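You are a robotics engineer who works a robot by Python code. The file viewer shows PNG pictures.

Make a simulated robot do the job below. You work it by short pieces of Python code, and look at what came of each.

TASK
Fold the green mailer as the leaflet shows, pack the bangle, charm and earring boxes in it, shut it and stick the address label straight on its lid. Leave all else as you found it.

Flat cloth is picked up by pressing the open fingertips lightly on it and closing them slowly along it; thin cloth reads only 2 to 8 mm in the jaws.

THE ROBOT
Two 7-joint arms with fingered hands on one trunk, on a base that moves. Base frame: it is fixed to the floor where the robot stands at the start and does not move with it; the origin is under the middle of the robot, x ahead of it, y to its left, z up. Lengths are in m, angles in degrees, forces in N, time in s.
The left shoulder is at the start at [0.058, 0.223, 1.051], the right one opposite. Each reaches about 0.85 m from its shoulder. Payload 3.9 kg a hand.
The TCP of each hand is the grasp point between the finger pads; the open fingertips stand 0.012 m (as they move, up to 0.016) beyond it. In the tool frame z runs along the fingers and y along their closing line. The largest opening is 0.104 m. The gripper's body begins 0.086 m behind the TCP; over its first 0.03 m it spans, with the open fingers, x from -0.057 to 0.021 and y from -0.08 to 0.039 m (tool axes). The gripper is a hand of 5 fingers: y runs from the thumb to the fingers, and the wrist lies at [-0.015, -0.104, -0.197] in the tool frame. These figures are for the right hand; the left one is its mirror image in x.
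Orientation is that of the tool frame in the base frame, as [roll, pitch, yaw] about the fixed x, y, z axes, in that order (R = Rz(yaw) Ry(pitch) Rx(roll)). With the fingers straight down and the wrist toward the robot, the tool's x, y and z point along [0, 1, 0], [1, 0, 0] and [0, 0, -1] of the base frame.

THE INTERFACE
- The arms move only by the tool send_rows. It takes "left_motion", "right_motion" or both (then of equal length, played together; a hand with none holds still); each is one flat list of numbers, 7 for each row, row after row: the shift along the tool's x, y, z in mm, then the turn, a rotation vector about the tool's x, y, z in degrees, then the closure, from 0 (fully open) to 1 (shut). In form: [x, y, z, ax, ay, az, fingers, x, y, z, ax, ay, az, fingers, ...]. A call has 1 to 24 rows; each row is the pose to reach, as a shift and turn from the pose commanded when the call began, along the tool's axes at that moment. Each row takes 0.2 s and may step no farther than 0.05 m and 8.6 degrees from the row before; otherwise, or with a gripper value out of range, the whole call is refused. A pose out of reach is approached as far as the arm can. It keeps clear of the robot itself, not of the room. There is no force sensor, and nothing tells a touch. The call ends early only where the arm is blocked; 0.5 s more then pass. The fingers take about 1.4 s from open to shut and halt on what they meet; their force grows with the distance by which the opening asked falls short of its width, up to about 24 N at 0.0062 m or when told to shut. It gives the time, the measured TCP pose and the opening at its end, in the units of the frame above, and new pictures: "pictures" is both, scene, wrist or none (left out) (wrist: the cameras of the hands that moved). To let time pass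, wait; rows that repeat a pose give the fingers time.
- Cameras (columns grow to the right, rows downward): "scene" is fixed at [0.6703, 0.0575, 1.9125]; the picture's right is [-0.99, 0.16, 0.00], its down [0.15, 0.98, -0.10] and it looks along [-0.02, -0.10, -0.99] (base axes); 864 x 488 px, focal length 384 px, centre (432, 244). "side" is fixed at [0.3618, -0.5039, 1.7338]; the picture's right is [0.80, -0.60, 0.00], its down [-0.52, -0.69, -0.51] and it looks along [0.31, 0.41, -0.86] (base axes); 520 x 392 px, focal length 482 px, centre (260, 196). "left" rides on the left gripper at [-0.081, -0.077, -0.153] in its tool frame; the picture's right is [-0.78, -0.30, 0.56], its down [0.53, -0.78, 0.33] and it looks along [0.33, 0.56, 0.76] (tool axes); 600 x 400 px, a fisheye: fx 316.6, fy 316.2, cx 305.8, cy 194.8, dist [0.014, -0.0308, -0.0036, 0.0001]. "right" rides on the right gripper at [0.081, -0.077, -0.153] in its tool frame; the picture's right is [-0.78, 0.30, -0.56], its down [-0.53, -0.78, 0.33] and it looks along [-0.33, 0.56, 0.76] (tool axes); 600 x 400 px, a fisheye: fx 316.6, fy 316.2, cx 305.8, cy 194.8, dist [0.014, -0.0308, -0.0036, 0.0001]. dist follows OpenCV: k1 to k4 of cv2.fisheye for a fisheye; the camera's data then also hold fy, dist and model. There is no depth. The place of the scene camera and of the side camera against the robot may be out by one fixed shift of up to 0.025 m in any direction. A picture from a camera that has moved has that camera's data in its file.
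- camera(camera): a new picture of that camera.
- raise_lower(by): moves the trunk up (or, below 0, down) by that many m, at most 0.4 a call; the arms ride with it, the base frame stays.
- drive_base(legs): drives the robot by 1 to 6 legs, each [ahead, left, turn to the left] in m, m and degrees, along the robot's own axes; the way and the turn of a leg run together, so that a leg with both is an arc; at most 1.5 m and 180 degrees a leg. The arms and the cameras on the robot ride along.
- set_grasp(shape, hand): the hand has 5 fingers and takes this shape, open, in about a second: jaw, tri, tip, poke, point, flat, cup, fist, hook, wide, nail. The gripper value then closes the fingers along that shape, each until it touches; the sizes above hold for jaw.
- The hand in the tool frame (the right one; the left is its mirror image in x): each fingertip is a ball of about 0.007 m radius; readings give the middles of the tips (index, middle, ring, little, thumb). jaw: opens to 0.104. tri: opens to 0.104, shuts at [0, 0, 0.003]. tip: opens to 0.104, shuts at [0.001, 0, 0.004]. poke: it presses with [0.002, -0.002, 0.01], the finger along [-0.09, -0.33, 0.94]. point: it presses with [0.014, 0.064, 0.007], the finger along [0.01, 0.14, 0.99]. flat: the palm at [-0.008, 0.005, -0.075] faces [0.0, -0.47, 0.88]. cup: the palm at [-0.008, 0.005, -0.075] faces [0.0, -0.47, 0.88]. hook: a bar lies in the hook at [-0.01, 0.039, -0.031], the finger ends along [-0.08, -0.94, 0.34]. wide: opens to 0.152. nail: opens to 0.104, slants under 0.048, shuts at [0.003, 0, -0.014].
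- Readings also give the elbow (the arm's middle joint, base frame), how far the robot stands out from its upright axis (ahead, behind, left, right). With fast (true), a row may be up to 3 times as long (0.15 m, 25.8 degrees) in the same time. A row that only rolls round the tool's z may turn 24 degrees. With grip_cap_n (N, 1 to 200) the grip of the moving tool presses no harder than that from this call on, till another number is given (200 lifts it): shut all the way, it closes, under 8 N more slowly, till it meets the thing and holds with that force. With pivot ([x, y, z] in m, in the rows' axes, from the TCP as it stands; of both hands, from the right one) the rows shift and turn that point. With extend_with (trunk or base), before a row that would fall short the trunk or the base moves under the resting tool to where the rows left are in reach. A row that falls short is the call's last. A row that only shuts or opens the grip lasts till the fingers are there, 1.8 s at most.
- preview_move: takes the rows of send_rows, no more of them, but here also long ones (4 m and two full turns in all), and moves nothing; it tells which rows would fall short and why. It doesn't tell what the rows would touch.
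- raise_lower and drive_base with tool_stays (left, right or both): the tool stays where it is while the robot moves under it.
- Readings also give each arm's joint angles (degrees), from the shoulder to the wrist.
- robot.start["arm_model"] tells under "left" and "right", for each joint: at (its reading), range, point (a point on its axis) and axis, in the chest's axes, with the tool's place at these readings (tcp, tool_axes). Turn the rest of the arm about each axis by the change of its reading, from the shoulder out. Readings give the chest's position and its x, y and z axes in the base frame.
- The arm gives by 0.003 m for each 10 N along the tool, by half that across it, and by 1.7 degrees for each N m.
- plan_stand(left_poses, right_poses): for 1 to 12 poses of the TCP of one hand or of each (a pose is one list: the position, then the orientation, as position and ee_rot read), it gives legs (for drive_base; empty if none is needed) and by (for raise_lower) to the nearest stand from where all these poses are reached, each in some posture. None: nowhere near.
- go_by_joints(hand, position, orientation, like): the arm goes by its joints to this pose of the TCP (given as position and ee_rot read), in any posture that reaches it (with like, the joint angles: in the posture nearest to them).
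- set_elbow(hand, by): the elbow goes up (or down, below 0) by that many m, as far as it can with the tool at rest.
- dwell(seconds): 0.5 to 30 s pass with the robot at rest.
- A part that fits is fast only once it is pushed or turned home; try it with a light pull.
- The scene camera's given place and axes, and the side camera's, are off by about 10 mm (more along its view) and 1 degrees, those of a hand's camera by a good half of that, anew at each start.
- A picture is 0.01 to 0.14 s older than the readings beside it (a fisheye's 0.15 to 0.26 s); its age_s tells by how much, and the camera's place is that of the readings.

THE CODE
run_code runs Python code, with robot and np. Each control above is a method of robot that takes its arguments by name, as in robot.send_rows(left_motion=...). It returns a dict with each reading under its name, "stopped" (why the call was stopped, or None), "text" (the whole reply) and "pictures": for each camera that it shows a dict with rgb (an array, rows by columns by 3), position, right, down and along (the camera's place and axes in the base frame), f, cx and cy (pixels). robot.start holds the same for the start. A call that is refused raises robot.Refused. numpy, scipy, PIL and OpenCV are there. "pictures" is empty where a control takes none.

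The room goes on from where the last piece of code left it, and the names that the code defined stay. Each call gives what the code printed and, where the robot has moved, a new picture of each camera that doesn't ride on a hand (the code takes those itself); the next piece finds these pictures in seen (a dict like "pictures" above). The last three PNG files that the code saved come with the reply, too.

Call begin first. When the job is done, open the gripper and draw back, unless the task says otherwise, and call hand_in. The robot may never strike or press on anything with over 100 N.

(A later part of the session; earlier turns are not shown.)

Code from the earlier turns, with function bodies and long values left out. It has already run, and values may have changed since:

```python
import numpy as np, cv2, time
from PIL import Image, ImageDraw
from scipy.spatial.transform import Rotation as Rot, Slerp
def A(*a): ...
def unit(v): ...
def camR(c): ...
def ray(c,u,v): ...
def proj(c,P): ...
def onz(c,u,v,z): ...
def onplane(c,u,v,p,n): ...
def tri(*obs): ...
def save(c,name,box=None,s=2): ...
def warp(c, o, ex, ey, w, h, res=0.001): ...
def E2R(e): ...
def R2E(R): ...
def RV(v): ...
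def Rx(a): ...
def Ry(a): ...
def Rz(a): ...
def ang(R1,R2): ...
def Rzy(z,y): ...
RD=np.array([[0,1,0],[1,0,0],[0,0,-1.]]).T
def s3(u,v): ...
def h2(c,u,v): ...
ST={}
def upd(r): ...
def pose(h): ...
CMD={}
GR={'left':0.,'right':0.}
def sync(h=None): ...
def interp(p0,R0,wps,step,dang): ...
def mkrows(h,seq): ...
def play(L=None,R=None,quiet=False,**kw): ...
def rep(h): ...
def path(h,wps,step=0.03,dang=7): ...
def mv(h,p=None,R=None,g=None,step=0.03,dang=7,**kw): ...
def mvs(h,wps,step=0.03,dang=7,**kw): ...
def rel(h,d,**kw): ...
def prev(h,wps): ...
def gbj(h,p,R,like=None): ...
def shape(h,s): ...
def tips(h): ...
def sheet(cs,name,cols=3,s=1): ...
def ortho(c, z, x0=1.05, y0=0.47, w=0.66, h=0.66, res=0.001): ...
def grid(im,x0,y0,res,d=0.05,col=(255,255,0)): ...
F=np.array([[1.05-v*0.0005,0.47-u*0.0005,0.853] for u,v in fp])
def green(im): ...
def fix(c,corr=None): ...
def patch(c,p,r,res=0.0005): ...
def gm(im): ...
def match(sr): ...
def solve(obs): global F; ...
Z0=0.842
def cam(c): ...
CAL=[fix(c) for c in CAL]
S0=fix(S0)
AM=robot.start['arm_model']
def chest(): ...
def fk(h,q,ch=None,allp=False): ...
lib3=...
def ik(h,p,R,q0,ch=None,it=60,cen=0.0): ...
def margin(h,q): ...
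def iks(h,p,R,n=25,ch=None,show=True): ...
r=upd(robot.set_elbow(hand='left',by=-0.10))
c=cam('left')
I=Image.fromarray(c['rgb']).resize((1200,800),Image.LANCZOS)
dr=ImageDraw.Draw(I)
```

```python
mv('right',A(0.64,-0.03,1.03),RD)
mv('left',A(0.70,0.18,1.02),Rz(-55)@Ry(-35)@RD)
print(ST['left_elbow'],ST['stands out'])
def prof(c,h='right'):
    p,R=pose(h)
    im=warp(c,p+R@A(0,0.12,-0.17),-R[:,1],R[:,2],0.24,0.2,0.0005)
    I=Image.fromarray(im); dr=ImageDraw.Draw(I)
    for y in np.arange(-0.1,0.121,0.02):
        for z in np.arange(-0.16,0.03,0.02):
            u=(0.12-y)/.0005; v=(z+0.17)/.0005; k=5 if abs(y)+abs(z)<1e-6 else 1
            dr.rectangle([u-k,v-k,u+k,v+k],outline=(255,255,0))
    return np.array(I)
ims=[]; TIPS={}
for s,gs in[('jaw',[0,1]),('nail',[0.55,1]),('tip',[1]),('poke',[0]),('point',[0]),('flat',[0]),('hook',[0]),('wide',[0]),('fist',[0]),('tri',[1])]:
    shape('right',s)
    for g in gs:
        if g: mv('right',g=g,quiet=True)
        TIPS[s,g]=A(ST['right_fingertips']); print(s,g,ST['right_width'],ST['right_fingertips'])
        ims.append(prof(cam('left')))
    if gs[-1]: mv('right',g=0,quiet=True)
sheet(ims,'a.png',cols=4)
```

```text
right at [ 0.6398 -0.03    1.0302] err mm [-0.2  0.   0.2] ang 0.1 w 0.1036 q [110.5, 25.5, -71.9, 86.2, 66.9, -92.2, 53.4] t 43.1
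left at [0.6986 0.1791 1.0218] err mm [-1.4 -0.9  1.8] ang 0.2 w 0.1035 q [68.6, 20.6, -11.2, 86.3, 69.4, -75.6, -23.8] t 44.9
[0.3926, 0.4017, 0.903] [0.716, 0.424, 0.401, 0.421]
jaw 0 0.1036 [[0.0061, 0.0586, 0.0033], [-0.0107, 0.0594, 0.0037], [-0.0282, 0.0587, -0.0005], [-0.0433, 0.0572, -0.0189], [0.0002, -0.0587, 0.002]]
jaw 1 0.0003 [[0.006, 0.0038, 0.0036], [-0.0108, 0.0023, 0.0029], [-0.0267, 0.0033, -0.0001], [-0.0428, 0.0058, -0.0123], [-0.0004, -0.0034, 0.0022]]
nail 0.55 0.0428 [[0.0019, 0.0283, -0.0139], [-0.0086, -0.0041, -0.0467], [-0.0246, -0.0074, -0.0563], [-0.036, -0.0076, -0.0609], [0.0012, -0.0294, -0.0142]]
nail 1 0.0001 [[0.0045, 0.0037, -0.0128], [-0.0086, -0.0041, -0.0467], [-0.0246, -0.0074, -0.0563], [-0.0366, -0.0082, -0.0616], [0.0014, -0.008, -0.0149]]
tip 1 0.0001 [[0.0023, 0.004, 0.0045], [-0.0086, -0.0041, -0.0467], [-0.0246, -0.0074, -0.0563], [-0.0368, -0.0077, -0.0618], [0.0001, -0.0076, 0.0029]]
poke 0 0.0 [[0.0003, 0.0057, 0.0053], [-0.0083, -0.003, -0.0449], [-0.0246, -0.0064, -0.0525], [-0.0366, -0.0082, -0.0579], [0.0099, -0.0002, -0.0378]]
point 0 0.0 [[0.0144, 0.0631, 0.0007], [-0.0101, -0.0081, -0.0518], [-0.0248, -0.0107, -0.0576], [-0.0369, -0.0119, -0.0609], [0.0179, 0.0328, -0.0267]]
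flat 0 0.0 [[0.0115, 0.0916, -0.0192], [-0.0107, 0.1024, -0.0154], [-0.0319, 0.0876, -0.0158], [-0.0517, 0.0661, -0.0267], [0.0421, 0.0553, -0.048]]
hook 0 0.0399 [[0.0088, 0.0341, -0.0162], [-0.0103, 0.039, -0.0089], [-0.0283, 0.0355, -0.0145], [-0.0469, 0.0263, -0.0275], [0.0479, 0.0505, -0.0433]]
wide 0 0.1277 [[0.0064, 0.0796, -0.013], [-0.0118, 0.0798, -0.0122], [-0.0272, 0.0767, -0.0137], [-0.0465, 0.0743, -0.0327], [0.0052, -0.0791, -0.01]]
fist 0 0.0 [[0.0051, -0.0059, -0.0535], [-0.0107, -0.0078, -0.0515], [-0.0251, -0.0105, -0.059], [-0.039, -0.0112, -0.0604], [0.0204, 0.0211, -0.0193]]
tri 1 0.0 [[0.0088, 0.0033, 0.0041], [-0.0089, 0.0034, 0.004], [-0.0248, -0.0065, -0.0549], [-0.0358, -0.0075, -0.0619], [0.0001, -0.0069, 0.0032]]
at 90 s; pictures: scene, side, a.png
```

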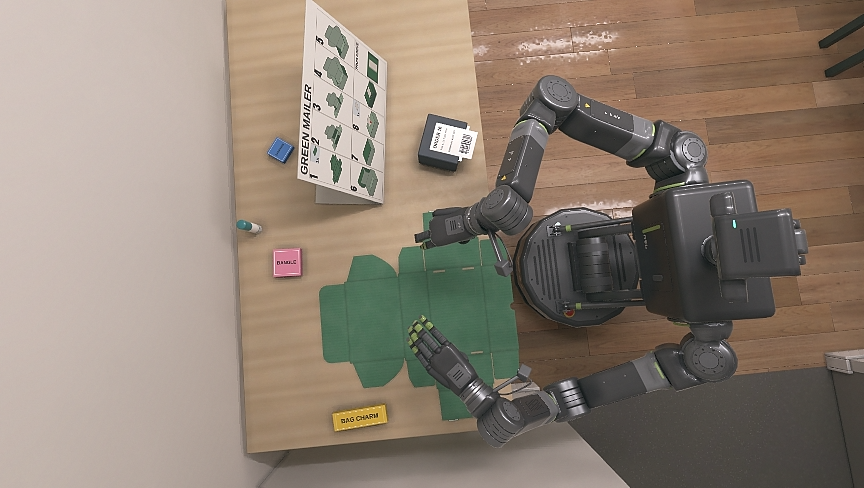

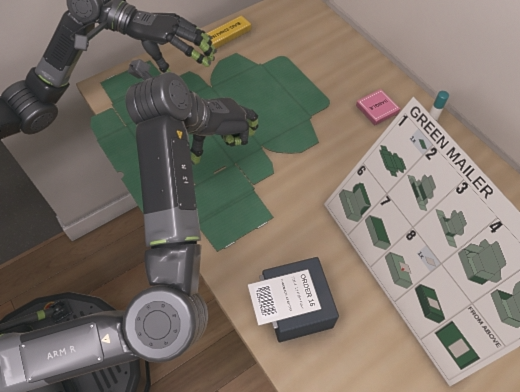

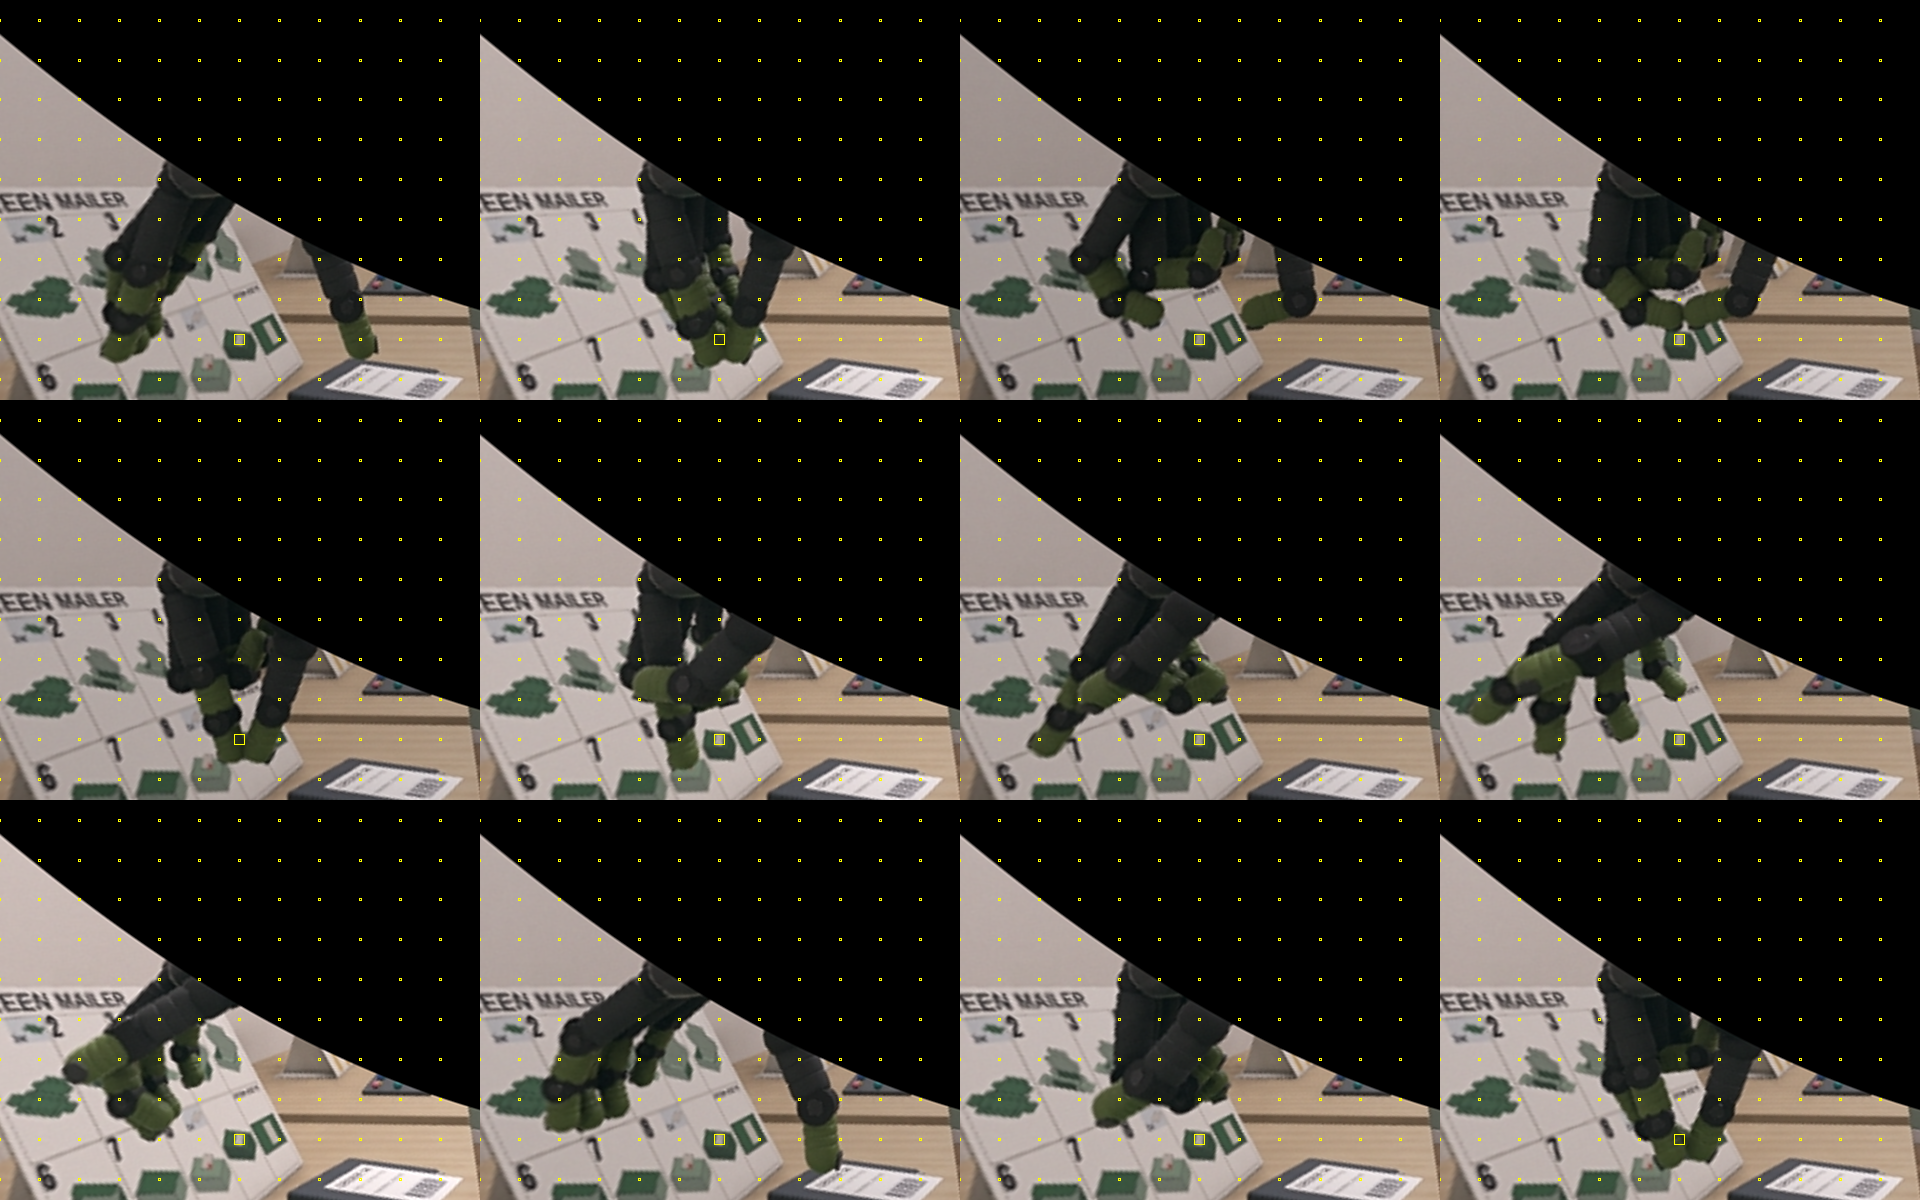

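```python
BO=A(0.6291,0.1482,Z0); BA=-2.95
def B(u,v,w=0): return BO+Rz(BA)@A(u,v,w)
def toB(p): return (A(p)-BO)@Rz(BA)
def bortho(c,w=0,u0=0.40,v0=0.32,W=0.64,H=0.58,res=0.0005,g=True,d=0.02):
    R=Rz(BA); im=warp(c,B(u0,v0,w),-R[:,1],-R[:,0],W,H,res)
    return grid(im,u0,v0,res,d) if g else im
ims=[bortho(c,g=False).astype(float) for c in [S0,CAL[2],CAL[3],CAL[4],CAL[5],CAL[6],CAL[8]]]
m=[(i.sum(2)>60)&~((i.max(2)-i.min(2)<16)&(i.max(2)<120)) for i in ims]
st=np.array([np.where(k[...,None],i,np.nan) for i,k in zip(ims,m)])
mo=np.nan_to_num(np.nanmean(st,0))
mo=np.clip((mo-40)*2.0,0,255).astype(np.uint8)
Image.fromarray(grid(mo,0.40,0.32,0.0005,0.02)).save('a.png')
gch=mo[...,1].astype(float)
pr=gch[:,540:740].mean(1); pr2=gch[760:840,:].mean(0); pr3=gch[200:260,:].mean(0); pr4=gch[1000:1060,:].mean(0)
from scipy.signal import find_peaks
for nm,p,o0 in(('u',pr,0.40),('v',pr2,0.32),('vlid',pr3,0.32),('vfront',pr4,0.32)):
    d=p-cv2.GaussianBlur(p[None],(0,0),12)[0]
    print(nm,[round(o0-i*0.0005,4) for i in find_peaks(-d,height=3)[0]])
print(toB(F).round(4)[:,:2].tolist())
print('edge',toB(onz(S0,514,427,Z0)),toB(onz(S0,468,0,Z0)),toB(onz(S0,247,453,Z0)))
```

```text
code14:11: RuntimeWarning: Mean of empty slice
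  mo=np.nan_to_num(np.nanmean(st,0))
u [np.float64(0.3735), np.float64(0.372), np.float64(0.3035), np.float64(0.154), np.float64(0.076), np.float64(-0.0775), np.float64(-0.1575), np.float64(-0.1705)]
v [np.float64(0.3185), np.float64(0.2805), np.float64(0.2775), np.float64(0.206), np.float64(0.1985), np.float64(0.1205), np.float64(-0.1205), np.float64(-0.199), np.float64(-0.2055), np.float64(-0.2795)]
vlid [np.float64(0.3195), np.float64(0.28), np.float64(0.271), np.float64(0.259), np.float64(0.2555), np.float64(0.2515), np.float64(0.2465), np.float64(0.2405), np.float64(0.2265), np.float64(0.188), np.float64(0.187), np.float64(0.1845), np.float64(0.11), np.float64(-0.11), np.float64(-0.1255), np.float64(-0.153), np.float64(-0.155), np.float64(-0.159), np.float64(-0.162), np.float64(-0.1665), np.float64(-0.212), np.float64(-0.22), np.float64(-0.2215), np.float64(-0.2235), np.float64(-0.235), np.float64(-0.25), np.float64(-0.252), np.float64(-0.2535), np.float64(-0.255), np.float64(-0.257), np.float64(-0.258), np.float64(-0.261), np.float64(-0.2625), np.float64(-0.2685), np.float64(-0.3035), np.float64(-0.3085), np.float64(-0.31), np.float64(-0.317)]
vfront [np.float64(0.3125), np.float64(0.31), np.float64(0.309), np.float64(0.308), np.float64(0.293), np.float64(0.204), np.float64(0.189), np.float64(0.1875), np.float64(0.117), np.float64(-0.117), np.float64(-0.187), np.float64(-0.241)]
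[[0.0408, 0.1143], [-0.0409, 0.1143], [0.0406, -0.1144], [-0.0405, -0.1142], [0.0711, 0.2817], [-0.0704, 0.2815], [0.07, -0.2814], [-0.0713, -0.2819], [0.2739, 0.1776], [0.2736, -0.1793], [0.3713, 0.1005], [0.3723, -0.0989], [0.1567, 0.1136], [0.1558, -0.1125], [-0.1468, 0.0005], [0.1399, 0.1881], [0.1391, -0.1875], [-0.1397, 0.1862], [-0.1396, -0.1871], [0.3024, 0.1092], [0.3021, -0.1091], [0.0779, 0.1916], [0.0785, -0.1896], [-0.0793, 0.1899], [-0.0792, -0.1905]]
edge [-0.1187  0.3182  0.    ] [-0.1259 -0.9054  0.    ] [0.5948 0.3174 0.    ]
at 90 s; pictures: a.png
```

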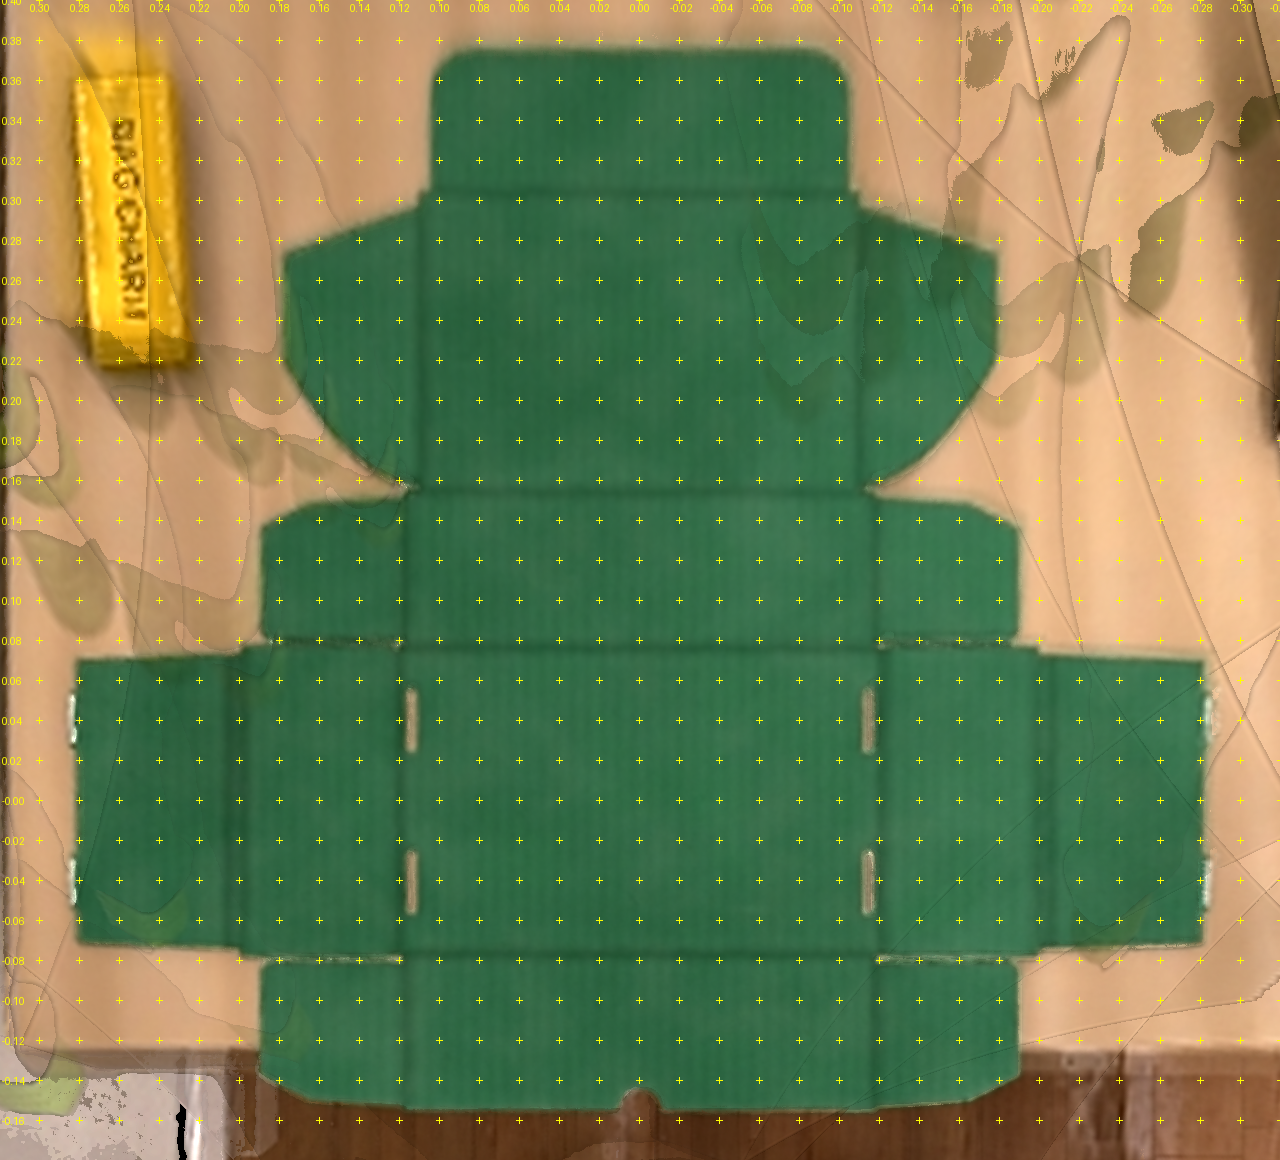

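```python
lib4=r'''
HU,HV,HW=0.0768,0.1205,0.078
def hinge(p,ax,a):
    R=RV(unit(ax)*a); T=np.eye(4); T[:3,:3]=R; T[:3,3]=A(p)-R@A(p); return T
def mir(pl,s): return [(u,v*s) for u,v in pl]
PAN={}  # name: (parent, hinge point, axis, outline)
PAN['base']=(None,None,None,[(-HU,-HV),(-HU,HV),(HU,HV),(HU,-HV)])
PAN['F']=('base',(-HU,0,0),(0,1,0),[(-HU,-.117),(-.155,-.117),(-.155,-.011),(-.144,0),(-.155,.011),(-.155,.117),(-HU,.117)])
PAN['K']=('base',(HU,0,0),(0,-1,0),[(HU,-.117),(.1543,-.117),(.1543,.117),(HU,.117)])
PAN['lid']=('K',(.1543,0,0),(0,-1,0),[(.1543,-.11),(.3035,-.11),(.3035,.11),(.1543,.11)])
PAN['T']=('lid',(.3035,0,0),(0,-1,0),[(.3035,-.105),(.355,-.105),(.369,-.099),(.375,-.085),(.375,.085),(.369,.099),(.355,.105),(.3035,.105)])
for n,s in(('L',1),('R',-1)):
    ear=[(.081,.117),(.081,.189),(.137,.189),(.149,.165),(.151,.117)]
    PAN['FE'+n]=('F',(0,.117*s,0),(s,0,0),[(-u,v*s) for u,v in ear])
    PAN['KE'+n]=('K',(0,.117*s,0),(s,0,0),mir(ear,s))
    PAN['S'+n]=('base',(0,HV*s,0),(s,0,0),mir([(-HU,HV),(-HU,.1987),(HU,.1987),(HU,HV)],s))
    PAN['P'+n]=('S'+n,(0,.1987*s,0),(s,0,0),mir([(-.074,.1987),(-.074,.2058),(.074,.2058),(.074,.1987)],s))
    PAN['I'+n]=('P'+n,(0,.2058*s,0),(s,0,0),mir([(-.073,.2058),(-.071,.2815),(.071,.2815),(.073,.2058)],s))
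    PAN['W'+n]=('lid',(0,.11*s,0),(s,0,0),mir([(.156,.11),(.165,.133),(.185,.156),(.22,.179),(.273,.179),(.297,.11)],s))
ANG={k:0. for k in PAN if k!='base'}
def panT(an=None,base=None):
    a=dict(ANG); a.update(an or {})
    T0=np.eye(4); T0[:3,:3]=Rz(BA); T0[:3,3]=BO
    Ts={'base':T0 if base is None else base}
    for k,(pa,p,ax,_) in PAN.items():
        if pa: Ts[k]=Ts[pa]@hinge(p,ax,a[k])
    return Ts
def PP(k,u,v,w=0,an=None): return (panT(an)[k]@A(u,v,w,1))[:3]
def outlines(an=None,base=None):
    Ts=panT(an,base)
    return {k:(np.c_[np.array(PAN[k][3]),np.zeros(len(PAN[k][3])),np.ones(len(PAN[k][3]))]@Ts[k].T)[:,:3] for k in PAN}
def over(c,an=None,s=2,box=None,pts=(),model=True,gain=1.0):
    I=Image.fromarray(np.clip(c['rgb']*float(gain),0,255).astype(np.uint8)); box=box or (0,0,I.width,I.height)
    I=I.crop(box); I=I.resize((int(I.width*s),int(I.height*s)),Image.LANCZOS); dr=ImageDraw.Draw(I)
    f=lambda P:(proj(c,P)-A(box[0],box[1])+.5)*s-.5
    if model:
        for k,o in outlines(an).items():
            for a,b in zip(o,np.roll(o,-1,0)):
                n=max(2,int(np.linalg.norm(b-a)/0.005))
                for u,v in f(np.linspace(a,b,n)):
                    if abs(u)<5e3: dr.rectangle([u-.5,v-.5,u+.5,v+.5],fill=(255,255,0))
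    for p in pts:
        u,v=f(A(p)); dr.ellipse([u-3,v-3,u+3,v+3],outline=(255,0,0))
    return np.array(I)
def show(name,*ims,cols=None):
    sheet(list(ims),name,cols=cols or len(ims))
def HR(yaw=0,pitch=0,roll=0):
    # box-frame hand attitude: yaw about up, pitch lifts the fingers forward, roll about the hand's forward line
    return Rz(BA+yaw)@Rx(roll)@Ry(-pitch)@RD
def at(tip,R,off): return A(tip)-R@A(off)
'''
open('lib4.py','w').write(lib4); exec(lib4)
shape('right','point')
mv('right',A(0.50,-0.08,1.03),HR(20,30),quiet=True)
mv('left',B(0.025,0.055,0.06),HR(-70,-1),g=0.15)
r=upd(robot.set_elbow(hand='left',by=0.04)); print(ST['left_elbow'],ST['stands out'],ST['left_joint angles'])
mv('left',B(0.025,0.055,0.022))
for w in np.arange(0.019,0.0065,-0.002):
    mv('left',B(0.025,0.055,w),quiet=True)
    print(round(w,4),(toB(pose('left')[0])-A(0.025,0.055,w))*1000,toB(tips('left'))[:,2]*1000,A(ST['left_fingertips'])[[0,1,4],1:].ravel()*1000)
```

```text
left at [0.658  0.2036 0.9031] err mm [1.1 1.8 1.1] ang 0.3 w 0.0894 q [76.3, 22.0, -28.3, 73.8, 70.4, -99.1, -35.9] t 95.3
[0.4033, 0.446, 0.9784] [0.676, 0.424, 0.457, 0.574] [83.3, 30.7, -47.8, 73.4, 85.6, -86.8, -33.8]
left at [0.656  0.2028 0.8657] err mm [-0.9  1.   1.7] ang 0.1 w 0.0894 q [78.7, 31.4, -48.0, 75.2, 84.1, -83.6, -34.9] t 97.5
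0.019 [-1.3729 -0.5118  0.5   ] [14.9105 14.7192 18.4925 34.9795 17.2167] [ 51.    3.7  50.5   3.9 -52.5   3.2]
0.017 [-0.958  -0.7909  0.9   ] [13.2007 13.0683 16.895  33.4379 15.7088] [ 51.    3.7  50.5   3.9 -52.5   3.2]
0.015 [ 0.7089 -0.1042  1.3   ] [11.6111 11.4498 15.2484 31.7626 14.1086] [ 51.    3.7  50.5   3.9 -52.5   3.2]
0.013 [-0.889  -0.1865  1.4   ] [ 9.8     9.6378 13.4391 29.9549 12.1169] [ 51.    3.7  50.5   3.9 -52.5   3.2]
0.011 [-1.8465 -1.0369  2.    ] [ 8.4889  8.3258 12.1298 28.6471 10.6252] [ 51.    3.7  50.5   3.9 -52.5   3.2]
0.009 [-1.7775 -0.4326  2.7   ] [ 7.6336  7.3599 11.2836 27.8078  8.8668] [ 51.    3.7  51.4   4.  -52.5   3.2]
0.007 [-0.9147  0.3128  5.7   ] [ 8.9791  8.0409 12.6932 29.2507  9.5004] [ 51.    3.7  51.6   4.7 -52.5   3.2]
at 103 s; pictures: scene, side
```

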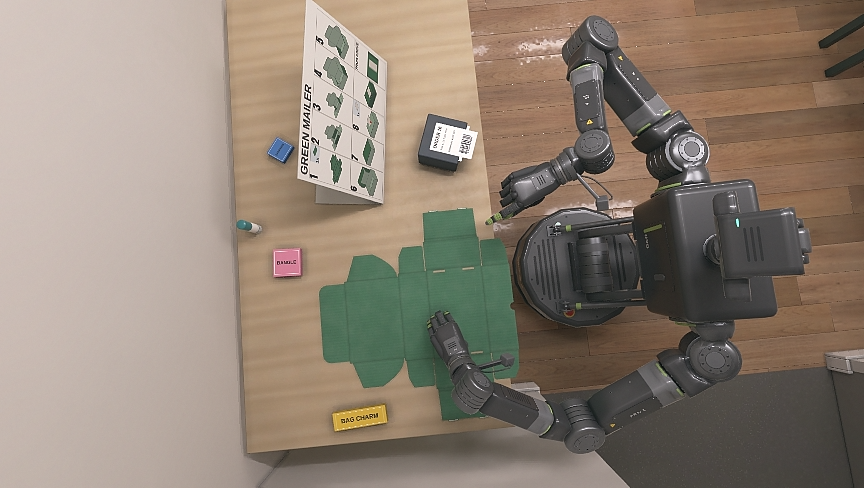

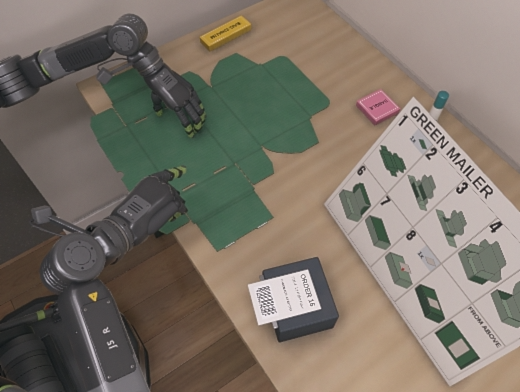

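```python
lib5=r'''
MCP=[A(0.012,0.021,-0.083),A(-0.009,0.024,-0.085),A(-0.028,0.018,-0.088),A(-0.046,0.008,-0.095)]
def chain(ps,rs,nm):
    o=[]
    for a,b,r0,r1 in zip(ps,ps[1:],rs,rs[1:]):
        n=max(2,int(np.linalg.norm(A(b)-A(a))/0.007)+1)
        for t in np.linspace(0,1,n)[:-1]: o.append((*(A(a)*(1-t)+A(b)*t),r0*(1-t)+r1*t,nm))
    o.append((*ps[-1],rs[-1],nm+'tip')); return o
def handmodel(h,s,g=0.):
    FR=[0.011,0.0095,0.0085,0.007]; o=[]
    def curled(i,dy=0):
        m=MCP[i]; dz=m[2]+0.085; y=m[1]-0.024+dy
        return [m,A(m[0],0.026+y,-0.033+dz),A(m[0]+.002,0.002+y,-0.034+dz),A(m[0]+.003,-0.005+dy,-0.048+dz*1.4)]
    def jawf(i,g):
        tp=A([(0.006,0.0586,0.0033),(-0.0107,0.0594,0.0037),(-0.028,0.0587,-0.0005),(-0.043,0.057,-0.019)][i]); tp[1]-=0.052*g
        return [MCP[i],tp+A(0.002,-0.007+0.027*g,-0.038),tp+A(0.001,-0.003+0.011*g,-0.014),tp]
    th=[A(0.0,-0.025,-0.105),A(0,-0.042+0.014*g,-0.052),A(0,-0.054+0.039*g,-0.016),A(0,-0.0587+0.051*g,0.002)]
    if s=='jaw': fs=[jawf(i,g) for i in range(4)]
    elif s=='tri': fs=[jawf(0,g),jawf(1,g),curled(2),curled(3)]
    elif s=='tip': fs=[jawf(0,g)]+[curled(i) for i in(1,2,3)]
    elif s=='poke':
        fs=[[MCP[0],A(0.005,0.016,-0.031),A(0.003,0.01,-0.01),A(0.0003,0.0057,0.0053)]]+[curled(i) for i in(1,2,3)]
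        th=[A(0.0,-0.025,-0.105),A(0.012,-0.02,-0.058),A(0.016,0.006,-0.033),A(0.018,0.02,-0.031)]
    elif s=='point':
        fs=[[MCP[0],A(0.013,0.046,-0.036),A(0.014,0.056,-0.014),A(0.0144,0.063,0.0007)]]+[curled(i,-0.005) for i in(1,2,3)]
        th=[A(0.0,-0.025,-0.105),A(0.016,-0.012,-0.062),A(0.018,0.018,-0.037),A(0.018,0.033,-0.027)]
    for f,nm in zip(fs,['idx','mid','ring','lit']): o+=chain(f,FR,nm)
    o+=chain(th,[0.021,0.013,0.010,0.007],'th')
    for m in MCP: o+=chain([m+A(0,-0.005,-0.004),A(m[0]*0.6-0.006,-0.035,-0.118)],[0.015,0.02],'palm')
    o+=chain([A(-0.015,-0.05,-0.127),A(-0.015,-0.104,-0.197)],[0.036,0.047],'wrist')
    o+=chain([A(0.02,-0.08,-0.16),A(0.085,-0.082,-0.162)],[0.01,0.024],'cam')
    P=np.array([x[:4] for x in o],float)
    if h=='left': P[:,0]*=-1
    return P,[x[4] for x in o]
def polydist(Pl,poly):
    # Pl: points in the panel frame
    poly=np.array(poly); q=Pl[:,:2]; dm=np.full(len(q),9.); ins=np.zeros(len(q),bool)
    for a,b in zip(poly,np.roll(poly,-1,0)):
        t=np.clip((q-a)@(b-a)/((b-a)@(b-a)),0,1); dm=np.minimum(dm,np.linalg.norm(q-a-t[:,None]*(b-a),axis=1))
        ins^=((a[1]>q[:,1])!=(b[1]>q[:,1]))&(q[:,0]<(b[0]-a[0])*(q[:,1]-a[1])/(b[1]-a[1]+1e-12)+a[0])
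    return np.hypot(np.where(ins,0,dm),Pl[:,2]+0.0007)-0.0008
TBO,TBA=A(0.6291,0.1482,0.8410),-2.95
def hw(h,s,p,R,g=0.):
    M,nm=handmodel(h,s,g); return A(p)+M[:,:3]@R.T,M[:,3],nm
def clear(h,s,p,R,g=0.,an=None,lim=0.006,other=None):
    W,r,nm=hw(h,s,p,R,g); out={}
    def add(k,d):
        for i in np.where(d<lim)[0]:
            key=k+':'+nm[i]; out[key]=min(out.get(key,9e9),round(d[i]*1000))
    for k,T in panT(an).items(): add(k,polydist((W-T[:3,3])@T[:3,:3],PAN[k][3])-r)
    q=(W-TBO)@Rz(TBA); d=np.linalg.norm(np.maximum(0,np.c_[-0.123-q[:,0],q[:,1]-0.318,q[:,2]]),axis=1); add('TABLE',d-r)
    if other is not None:
        W2,r2,_=hw(*other); add('HAND',(np.linalg.norm(W[:,None]-W2[None],axis=2)-r2[None]).min(1)-r-0.01)
    return out
SH={'left':'jaw','right':'point'}
def shape(h,s):
    r=upd(robot.set_grasp(shape=s,hand=h)); GR[h]=0.; SH[h]=s
    if r['stopped']: print(r['stopped'])
def cur(h): return (h,SH[h],*CMD[h],GR[h])
def OFF(h,s,g=0,f='idxtip'):
    M,nm=handmodel(h,s,g); return M[nm.index(f),:3]
def sim(h,wps,step=0.03):
    q=A(ST[h+'_joint angles']); worst=0; mm=999; ymax=-9; zmin=9
    for p,R,_ in path(h,wps,step):
        q,e=ik(h,p,R,q); worst=max(worst,e); mm=min(mm,margin(h,q).min()); el=fk(h,q,None,True)[2][3]; ymax=max(ymax,el[1]); zmin=min(zmin,el[2])
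    print('sim',h,'err',round(worst,4),'margin',round(mm),'elbow ymax',round(ymax,3),'zmin',round(zmin,3),'q',q.round(0),'elbow',el)
'''
open('lib5.py','w').write(lib5); exec(lib5)
off=OFF('right','point')
def fw(a,r=0.062,v=-0.05,d=0.0085): return PP('F',-HU-r,v,-d,{'F':a})
plan=[]
for a,pi in[(-15,45),(0,45),(30,40),(60,30),(90,20),(110,10),(125,5)]:
    R=HR(30,pi); p=at(fw(a),R,off); plan.append((p,R))
    print(a,toB(fw(a)),clear('right','point',p,R,an={'F':max(a,0)},other=cur('left')))
pre=(plan[0][0]+Rz(BA)@A(-0.04,0,0),plan[0][1])
sim('right',[pre]+plan)
print(prev('right',[(pre[0]+A(0,0,0.08),pre[1]),pre]+plan))
```

```text
-15 [-0.1345 -0.05   -0.0243] {'F:idx': 4, 'TABLE:idxtip': 4}
0 [-0.1388 -0.05   -0.0085] {'F:idx': -7, 'F:idxtip': 0}
30 [-0.1347 -0.05    0.0236] {'F:idx': -1, 'F:idxtip': 0}
60 [-0.1152 -0.05    0.0494] {'F:idx': 2, 'F:idxtip': 0}
90 [-0.0853 -0.05    0.062 ] {'F:idx': 4, 'F:idxtip': 0}
110 [-0.0636 -0.05    0.0612] {'F:idx': 5, 'F:idxtip': 0}
125 [-0.0482 -0.05    0.0557] {'F:idxtip': 0}
sim right err 0.0326 margin 0 elbow ymax -0.306 zmin 0.88 q [104.  31. -89. 117.  59. -69.  62.] elbow [ 0.3693 -0.3063  1.0702]
right hand would fall short: row 1, 2, 3, 4, 5, 6 (row 1: joint 4 at its end (1 is at the shoulder); short by 0.221 m and 16.0 degrees; another posture of the arm reaches the last pose; with extend_with the robot looks for a place from which the rows are in reach)
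right fingertips at the last pose, as now bent (base frame): [[0.573, 0.097, 0.895], [0.521, 0.044, 0.949], [0.524, 0.029, 0.953], [0.529, 0.019, 0.958], [0.544, 0.088, 0.922]]
at 103 s; pictures: scene, side
```

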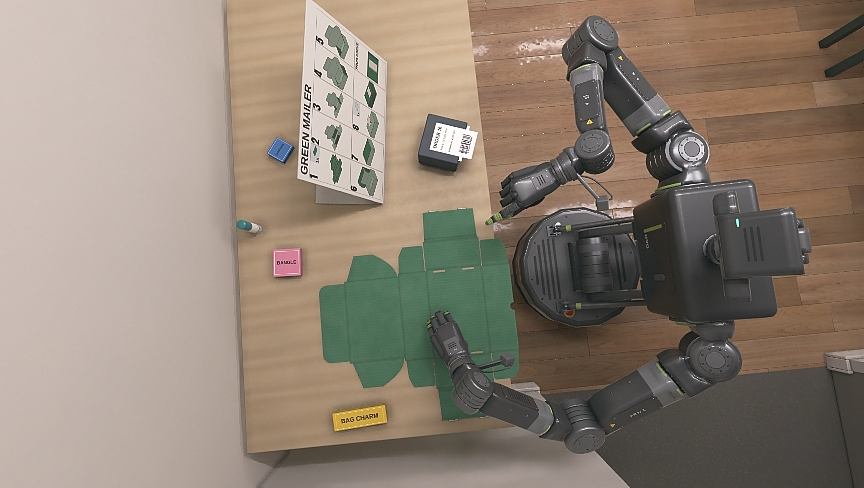

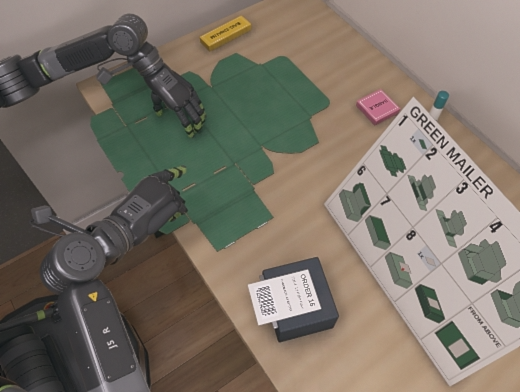

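```python
for yaw,p0,v in[(45,45,-0.03),(55,40,-0.03),(55,30,0.0),(45,30,0.0)]:
    plan=[];print('--',yaw,p0,v)
    for a,pi in[(-15,p0),(0,p0),(30,p0-5),(60,25),(90,20),(110,10),(125,5)]:
        R=HR(yaw if a<40 else 30,pi); p=at(fw(a,r=0.066,v=v),R,off); plan.append((p,R))
        print(a,clear('right','point',p,R,an={'F':max(a,0)},other=cur('left')),end=';')
    pre=(plan[0][0]+Rz(BA)@A(-0.03,0,0),plan[0][1])
    print(); sim('right',[(pre[0]+A(0,0,0.08),pre[1]),pre]+plan)
    print(prev('right',[(pre[0]+A(0,0,0.08),pre[1]),pre]+plan).split('\n')[0])
```

```text
-- 45 45 -0.03
-15 {'F:idx': 4, 'F:ring': 3, 'FER:lit': 4};0 {'F:idx': -7, 'F:idxtip': 0, 'F:mid': 4, 'F:ring': -2, 'F:lit': 5, 'FER:ring': 4, 'FER:lit': -1};30 {'F:idx': -2, 'F:idxtip': 0, 'F:ring': 2, 'F:lit': 5, 'FER:lit': 2};60 {'F:idx': 1, 'F:idxtip': 0};90 {'F:idx': 4, 'F:idxtip': 0};110 {'F:idx': 5, 'F:idxtip': 0};125 {'F:idxtip': 0};
sim right err 0.0197 margin 0 elbow ymax -0.286 zmin 0.88 q [100.  27. -83. 115.  57. -74.  60.] elbow [ 0.3814 -0.2862  1.0491]
right hand would fall short: row 1, 2, 3, 4, 5, 6 (row 1: joint 4 at its end (1 is at the shoulder); short by 0.218 m and 25.0 degrees; another posture of the arm reaches the last pose; with extend_with the robot looks for a place from which the rows are in reach)
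-- 55 40 -0.03
-15 {'F:idx': -2, 'F:mid': -6, 'F:ring': -7, 'FER:mid': 5, 'FER:ring': -9, 'FER:lit': -10, 'FER:palm': -2, 'TABLE:ring': 6, 'TABLE:lit': -2};0 {'F:idx': -8, 'F:idxtip': 0, 'F:mid': -7, 'F:ring': -9, 'F:lit': 2, 'FER:ring': -5, 'FER:lit': -10, 'FER:littip': -1, 'TABLE:lit': 2};30 {'F:idx': -5, 'F:idxtip': 0, 'F:mid': -3, 'F:ring': -9, 'F:lit': -3, 'FER:ring': -3, 'FER:lit': -9, 'FER:littip': -2};60 {'F:idx': 1, 'F:idxtip': 0};90 {'F:idx': 4, 'F:idxtip': 0};110 {'F:idx': 5, 'F:idxtip': 0};125 {'F:idxtip': 0};
sim right err 0.0058 margin 0 elbow ymax -0.281 zmin 0.882 q [ 93.  26. -76. 115.  54. -79.  57.] elbow [ 0.3825 -0.2808  1.0164]
right hand would fall short: row 1, 2 (row 1: joint 4 at its end (1 is at the shoulder); short by 0.194 m and 29.0 degrees; another posture of the arm reaches the last pose; with extend_with the robot looks for a place from which the rows are in reach)
-- 55 30 0.0
-15 {'F:idx': -9, 'F:mid': -8, 'F:ring': -8, 'F:lit': -8, 'F:littip': -1, 'FER:lit': 5, 'FER:littip': 2, 'TABLE:ring': 5, 'TABLE:lit': -2};0 {'F:idx': -8, 'F:idxtip': 0, 'F:mid': -10, 'F:ring': -10, 'F:ringtip': -1, 'F:lit': -9, 'F:littip': 2, 'F:thtip': 6, 'FER:lit': -2, 'FER:littip': 4, 'TABLE:lit': 2};30 {'F:idx': -7, 'F:idxtip': 0, 'F:mid': -6, 'F:ring': -9, 'F:ringtip': 5, 'F:lit': -9, 'F:littip': 5, 'FER:lit': 0};60 {'F:idx': 1, 'F:idxtip': 0};90 {'F:idx': 4, 'F:idxtip': 0};110 {'F:idx': 5, 'F:idxtip': 0};125 {'F:idxtip': 0};
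sim right err 0.0001 margin 0 elbow ymax -0.249 zmin 0.903 q [ 91.  20. -73. 112.  51. -82.  57.] elbow [ 0.3945 -0.2492  1.004 ]
every row is in reach
-- 45 30 0.0
-15 {'F:idx': -4, 'F:mid': -1, 'F:ring': -7, 'F:lit': -8, 'F:littip': 4};0 {'F:idx': -8, 'F:idxtip': 0, 'F:mid': -1, 'F:ring': -10, 'F:lit': -9};30 {'F:idx': -6, 'F:idxtip': 0, 'F:mid': 3, 'F:ring': -5, 'F:lit': -8};60 {'F:idx': 1, 'F:idxtip': 0};90 {'F:idx': 4, 'F:idxtip': 0};110 {'F:idx': 5, 'F:idxtip': 0};125 {'F:idxtip': 0};
sim right err 0.0089 margin 0 elbow ymax -0.256 zmin 0.908 q [ 96.  21. -80. 112.  54. -78.  60.] elbow [ 0.3948 -0.2556  1.0324]
right hand would fall short: row 1, 2 (row 1: joint 4 at its end (1 is at the shoulder); short by 0.206 m and 20.0 degrees; another posture of the arm reaches the last pose; with extend_with the robot looks for a place from which the rows are in reach)
at 103 s; pictures: scene, side
```

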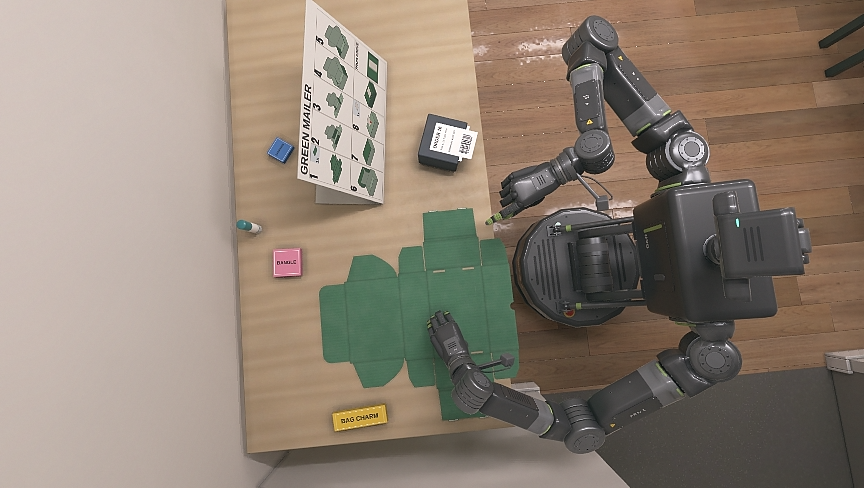

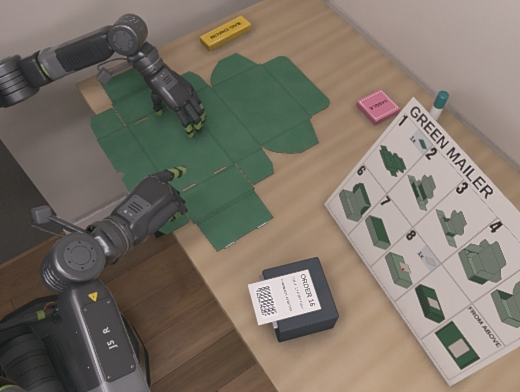

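```python
mv('left',B(0.025,0.055,0.03),quiet=True)
r=upd(robot.drive_base(legs=[[-0.10,0,0]],tool_stays='left')); print(r['stopped'],ST['robot x, y, heading']); sync()
mv('left',B(0.025,0.055,0.02),HR(-70,-1),quiet=True)
mv('left',B(0.025,0.055,0.0075),step=0.005); print(ST['left_elbow'])
plan=[]
for a,pi in[(-15,45),(0,45),(30,40),(60,30),(90,20),(110,10),(125,5)]:
    R=HR(30,pi); p=at(fw(a,r=0.065,v=-0.04),R,off); plan.append((p,R))
pre=(plan[0][0]+Rz(BA)@A(-0.04,0,0),plan[0][1])
w=[(pre[0]+A(0,0,0.08),pre[1]),pre]
sim('right',w+plan); t=prev('right',w+plan).split('\n')[0]; print(t)
if t.startswith('every'):
    mvs('right',w+plan[:1])
    cr=cam('right'); cl=cam('left'); show('a.png',over(cl,s=1.5),over(cr,s=1.5))
```

```text
None [-0.0634, 0.0922, -3.3]
left at [0.6541 0.2004 0.854 ] err mm [-2.8 -1.4  4.5] ang 0.8 w 0.0884 q [92.6, 11.1, -47.7, 23.9, 81.8, -81.1, -62.9] t 109.8
[0.3384, 0.3448, 1.0211]
sim right err 0.0001 margin 1 elbow ymax -0.265 zmin 0.864 q [102.  24. -86.  93.  64. -62.  44.] elbow [ 0.2863 -0.265   1.0593]
every row is in reach
right at [0.4586 0.0818 0.7703] err mm [ 2.3 -0.2 -2.6] ang 0.1 w 0.0 q [59.9, 35.5, -86.5, 115.3, -31.0, -49.7, 88.6] t 113.7
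at 114 s; pictures: scene, side, a.png
```

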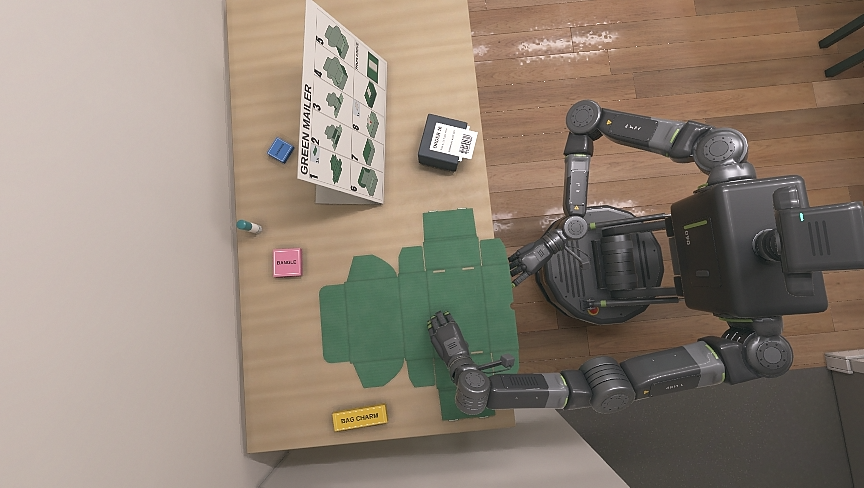

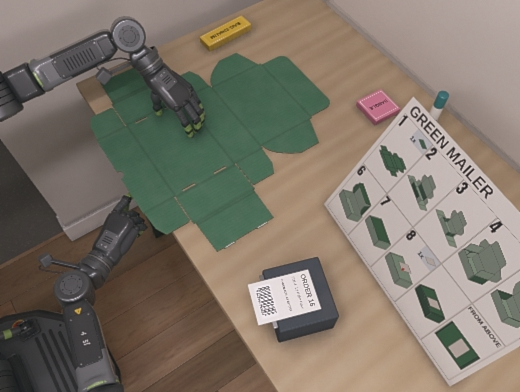

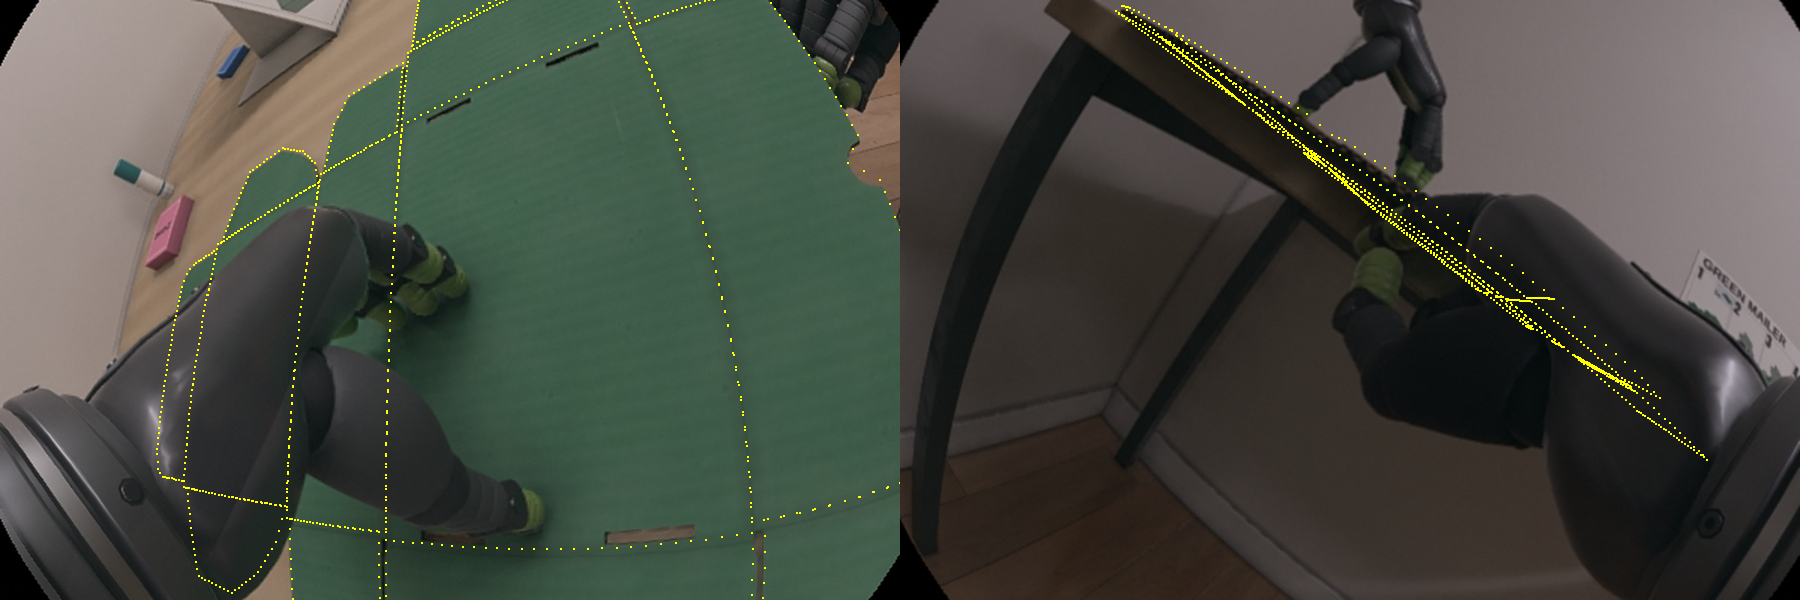

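```python
def fpose(a):
    pi=np.interp(a,[0,30,60,90,110,130,150],[45,40,30,20,10,5,0]); R=HR(30,pi)
    return at(fw(a,r=0.065,v=-0.04),R,off),R
mvs('right',[fpose(a) for a in range(-10,91,5)])
cr=cam('right'); cl=cam('left'); show('a.png',over(cl,{'F':90},s=1.5),over(cr,{'F':90},s=1.5))
```

```text
right at [0.4938 0.0718 0.885 ] err mm [-1.7 -1.  -1.1] ang 0.2 w 0.0958 q [92.7, 32.4, -84.2, 112.6, 37.9, -59.5, 61.3] t 118.5
at 118 s; pictures: scene, side, a.png
```

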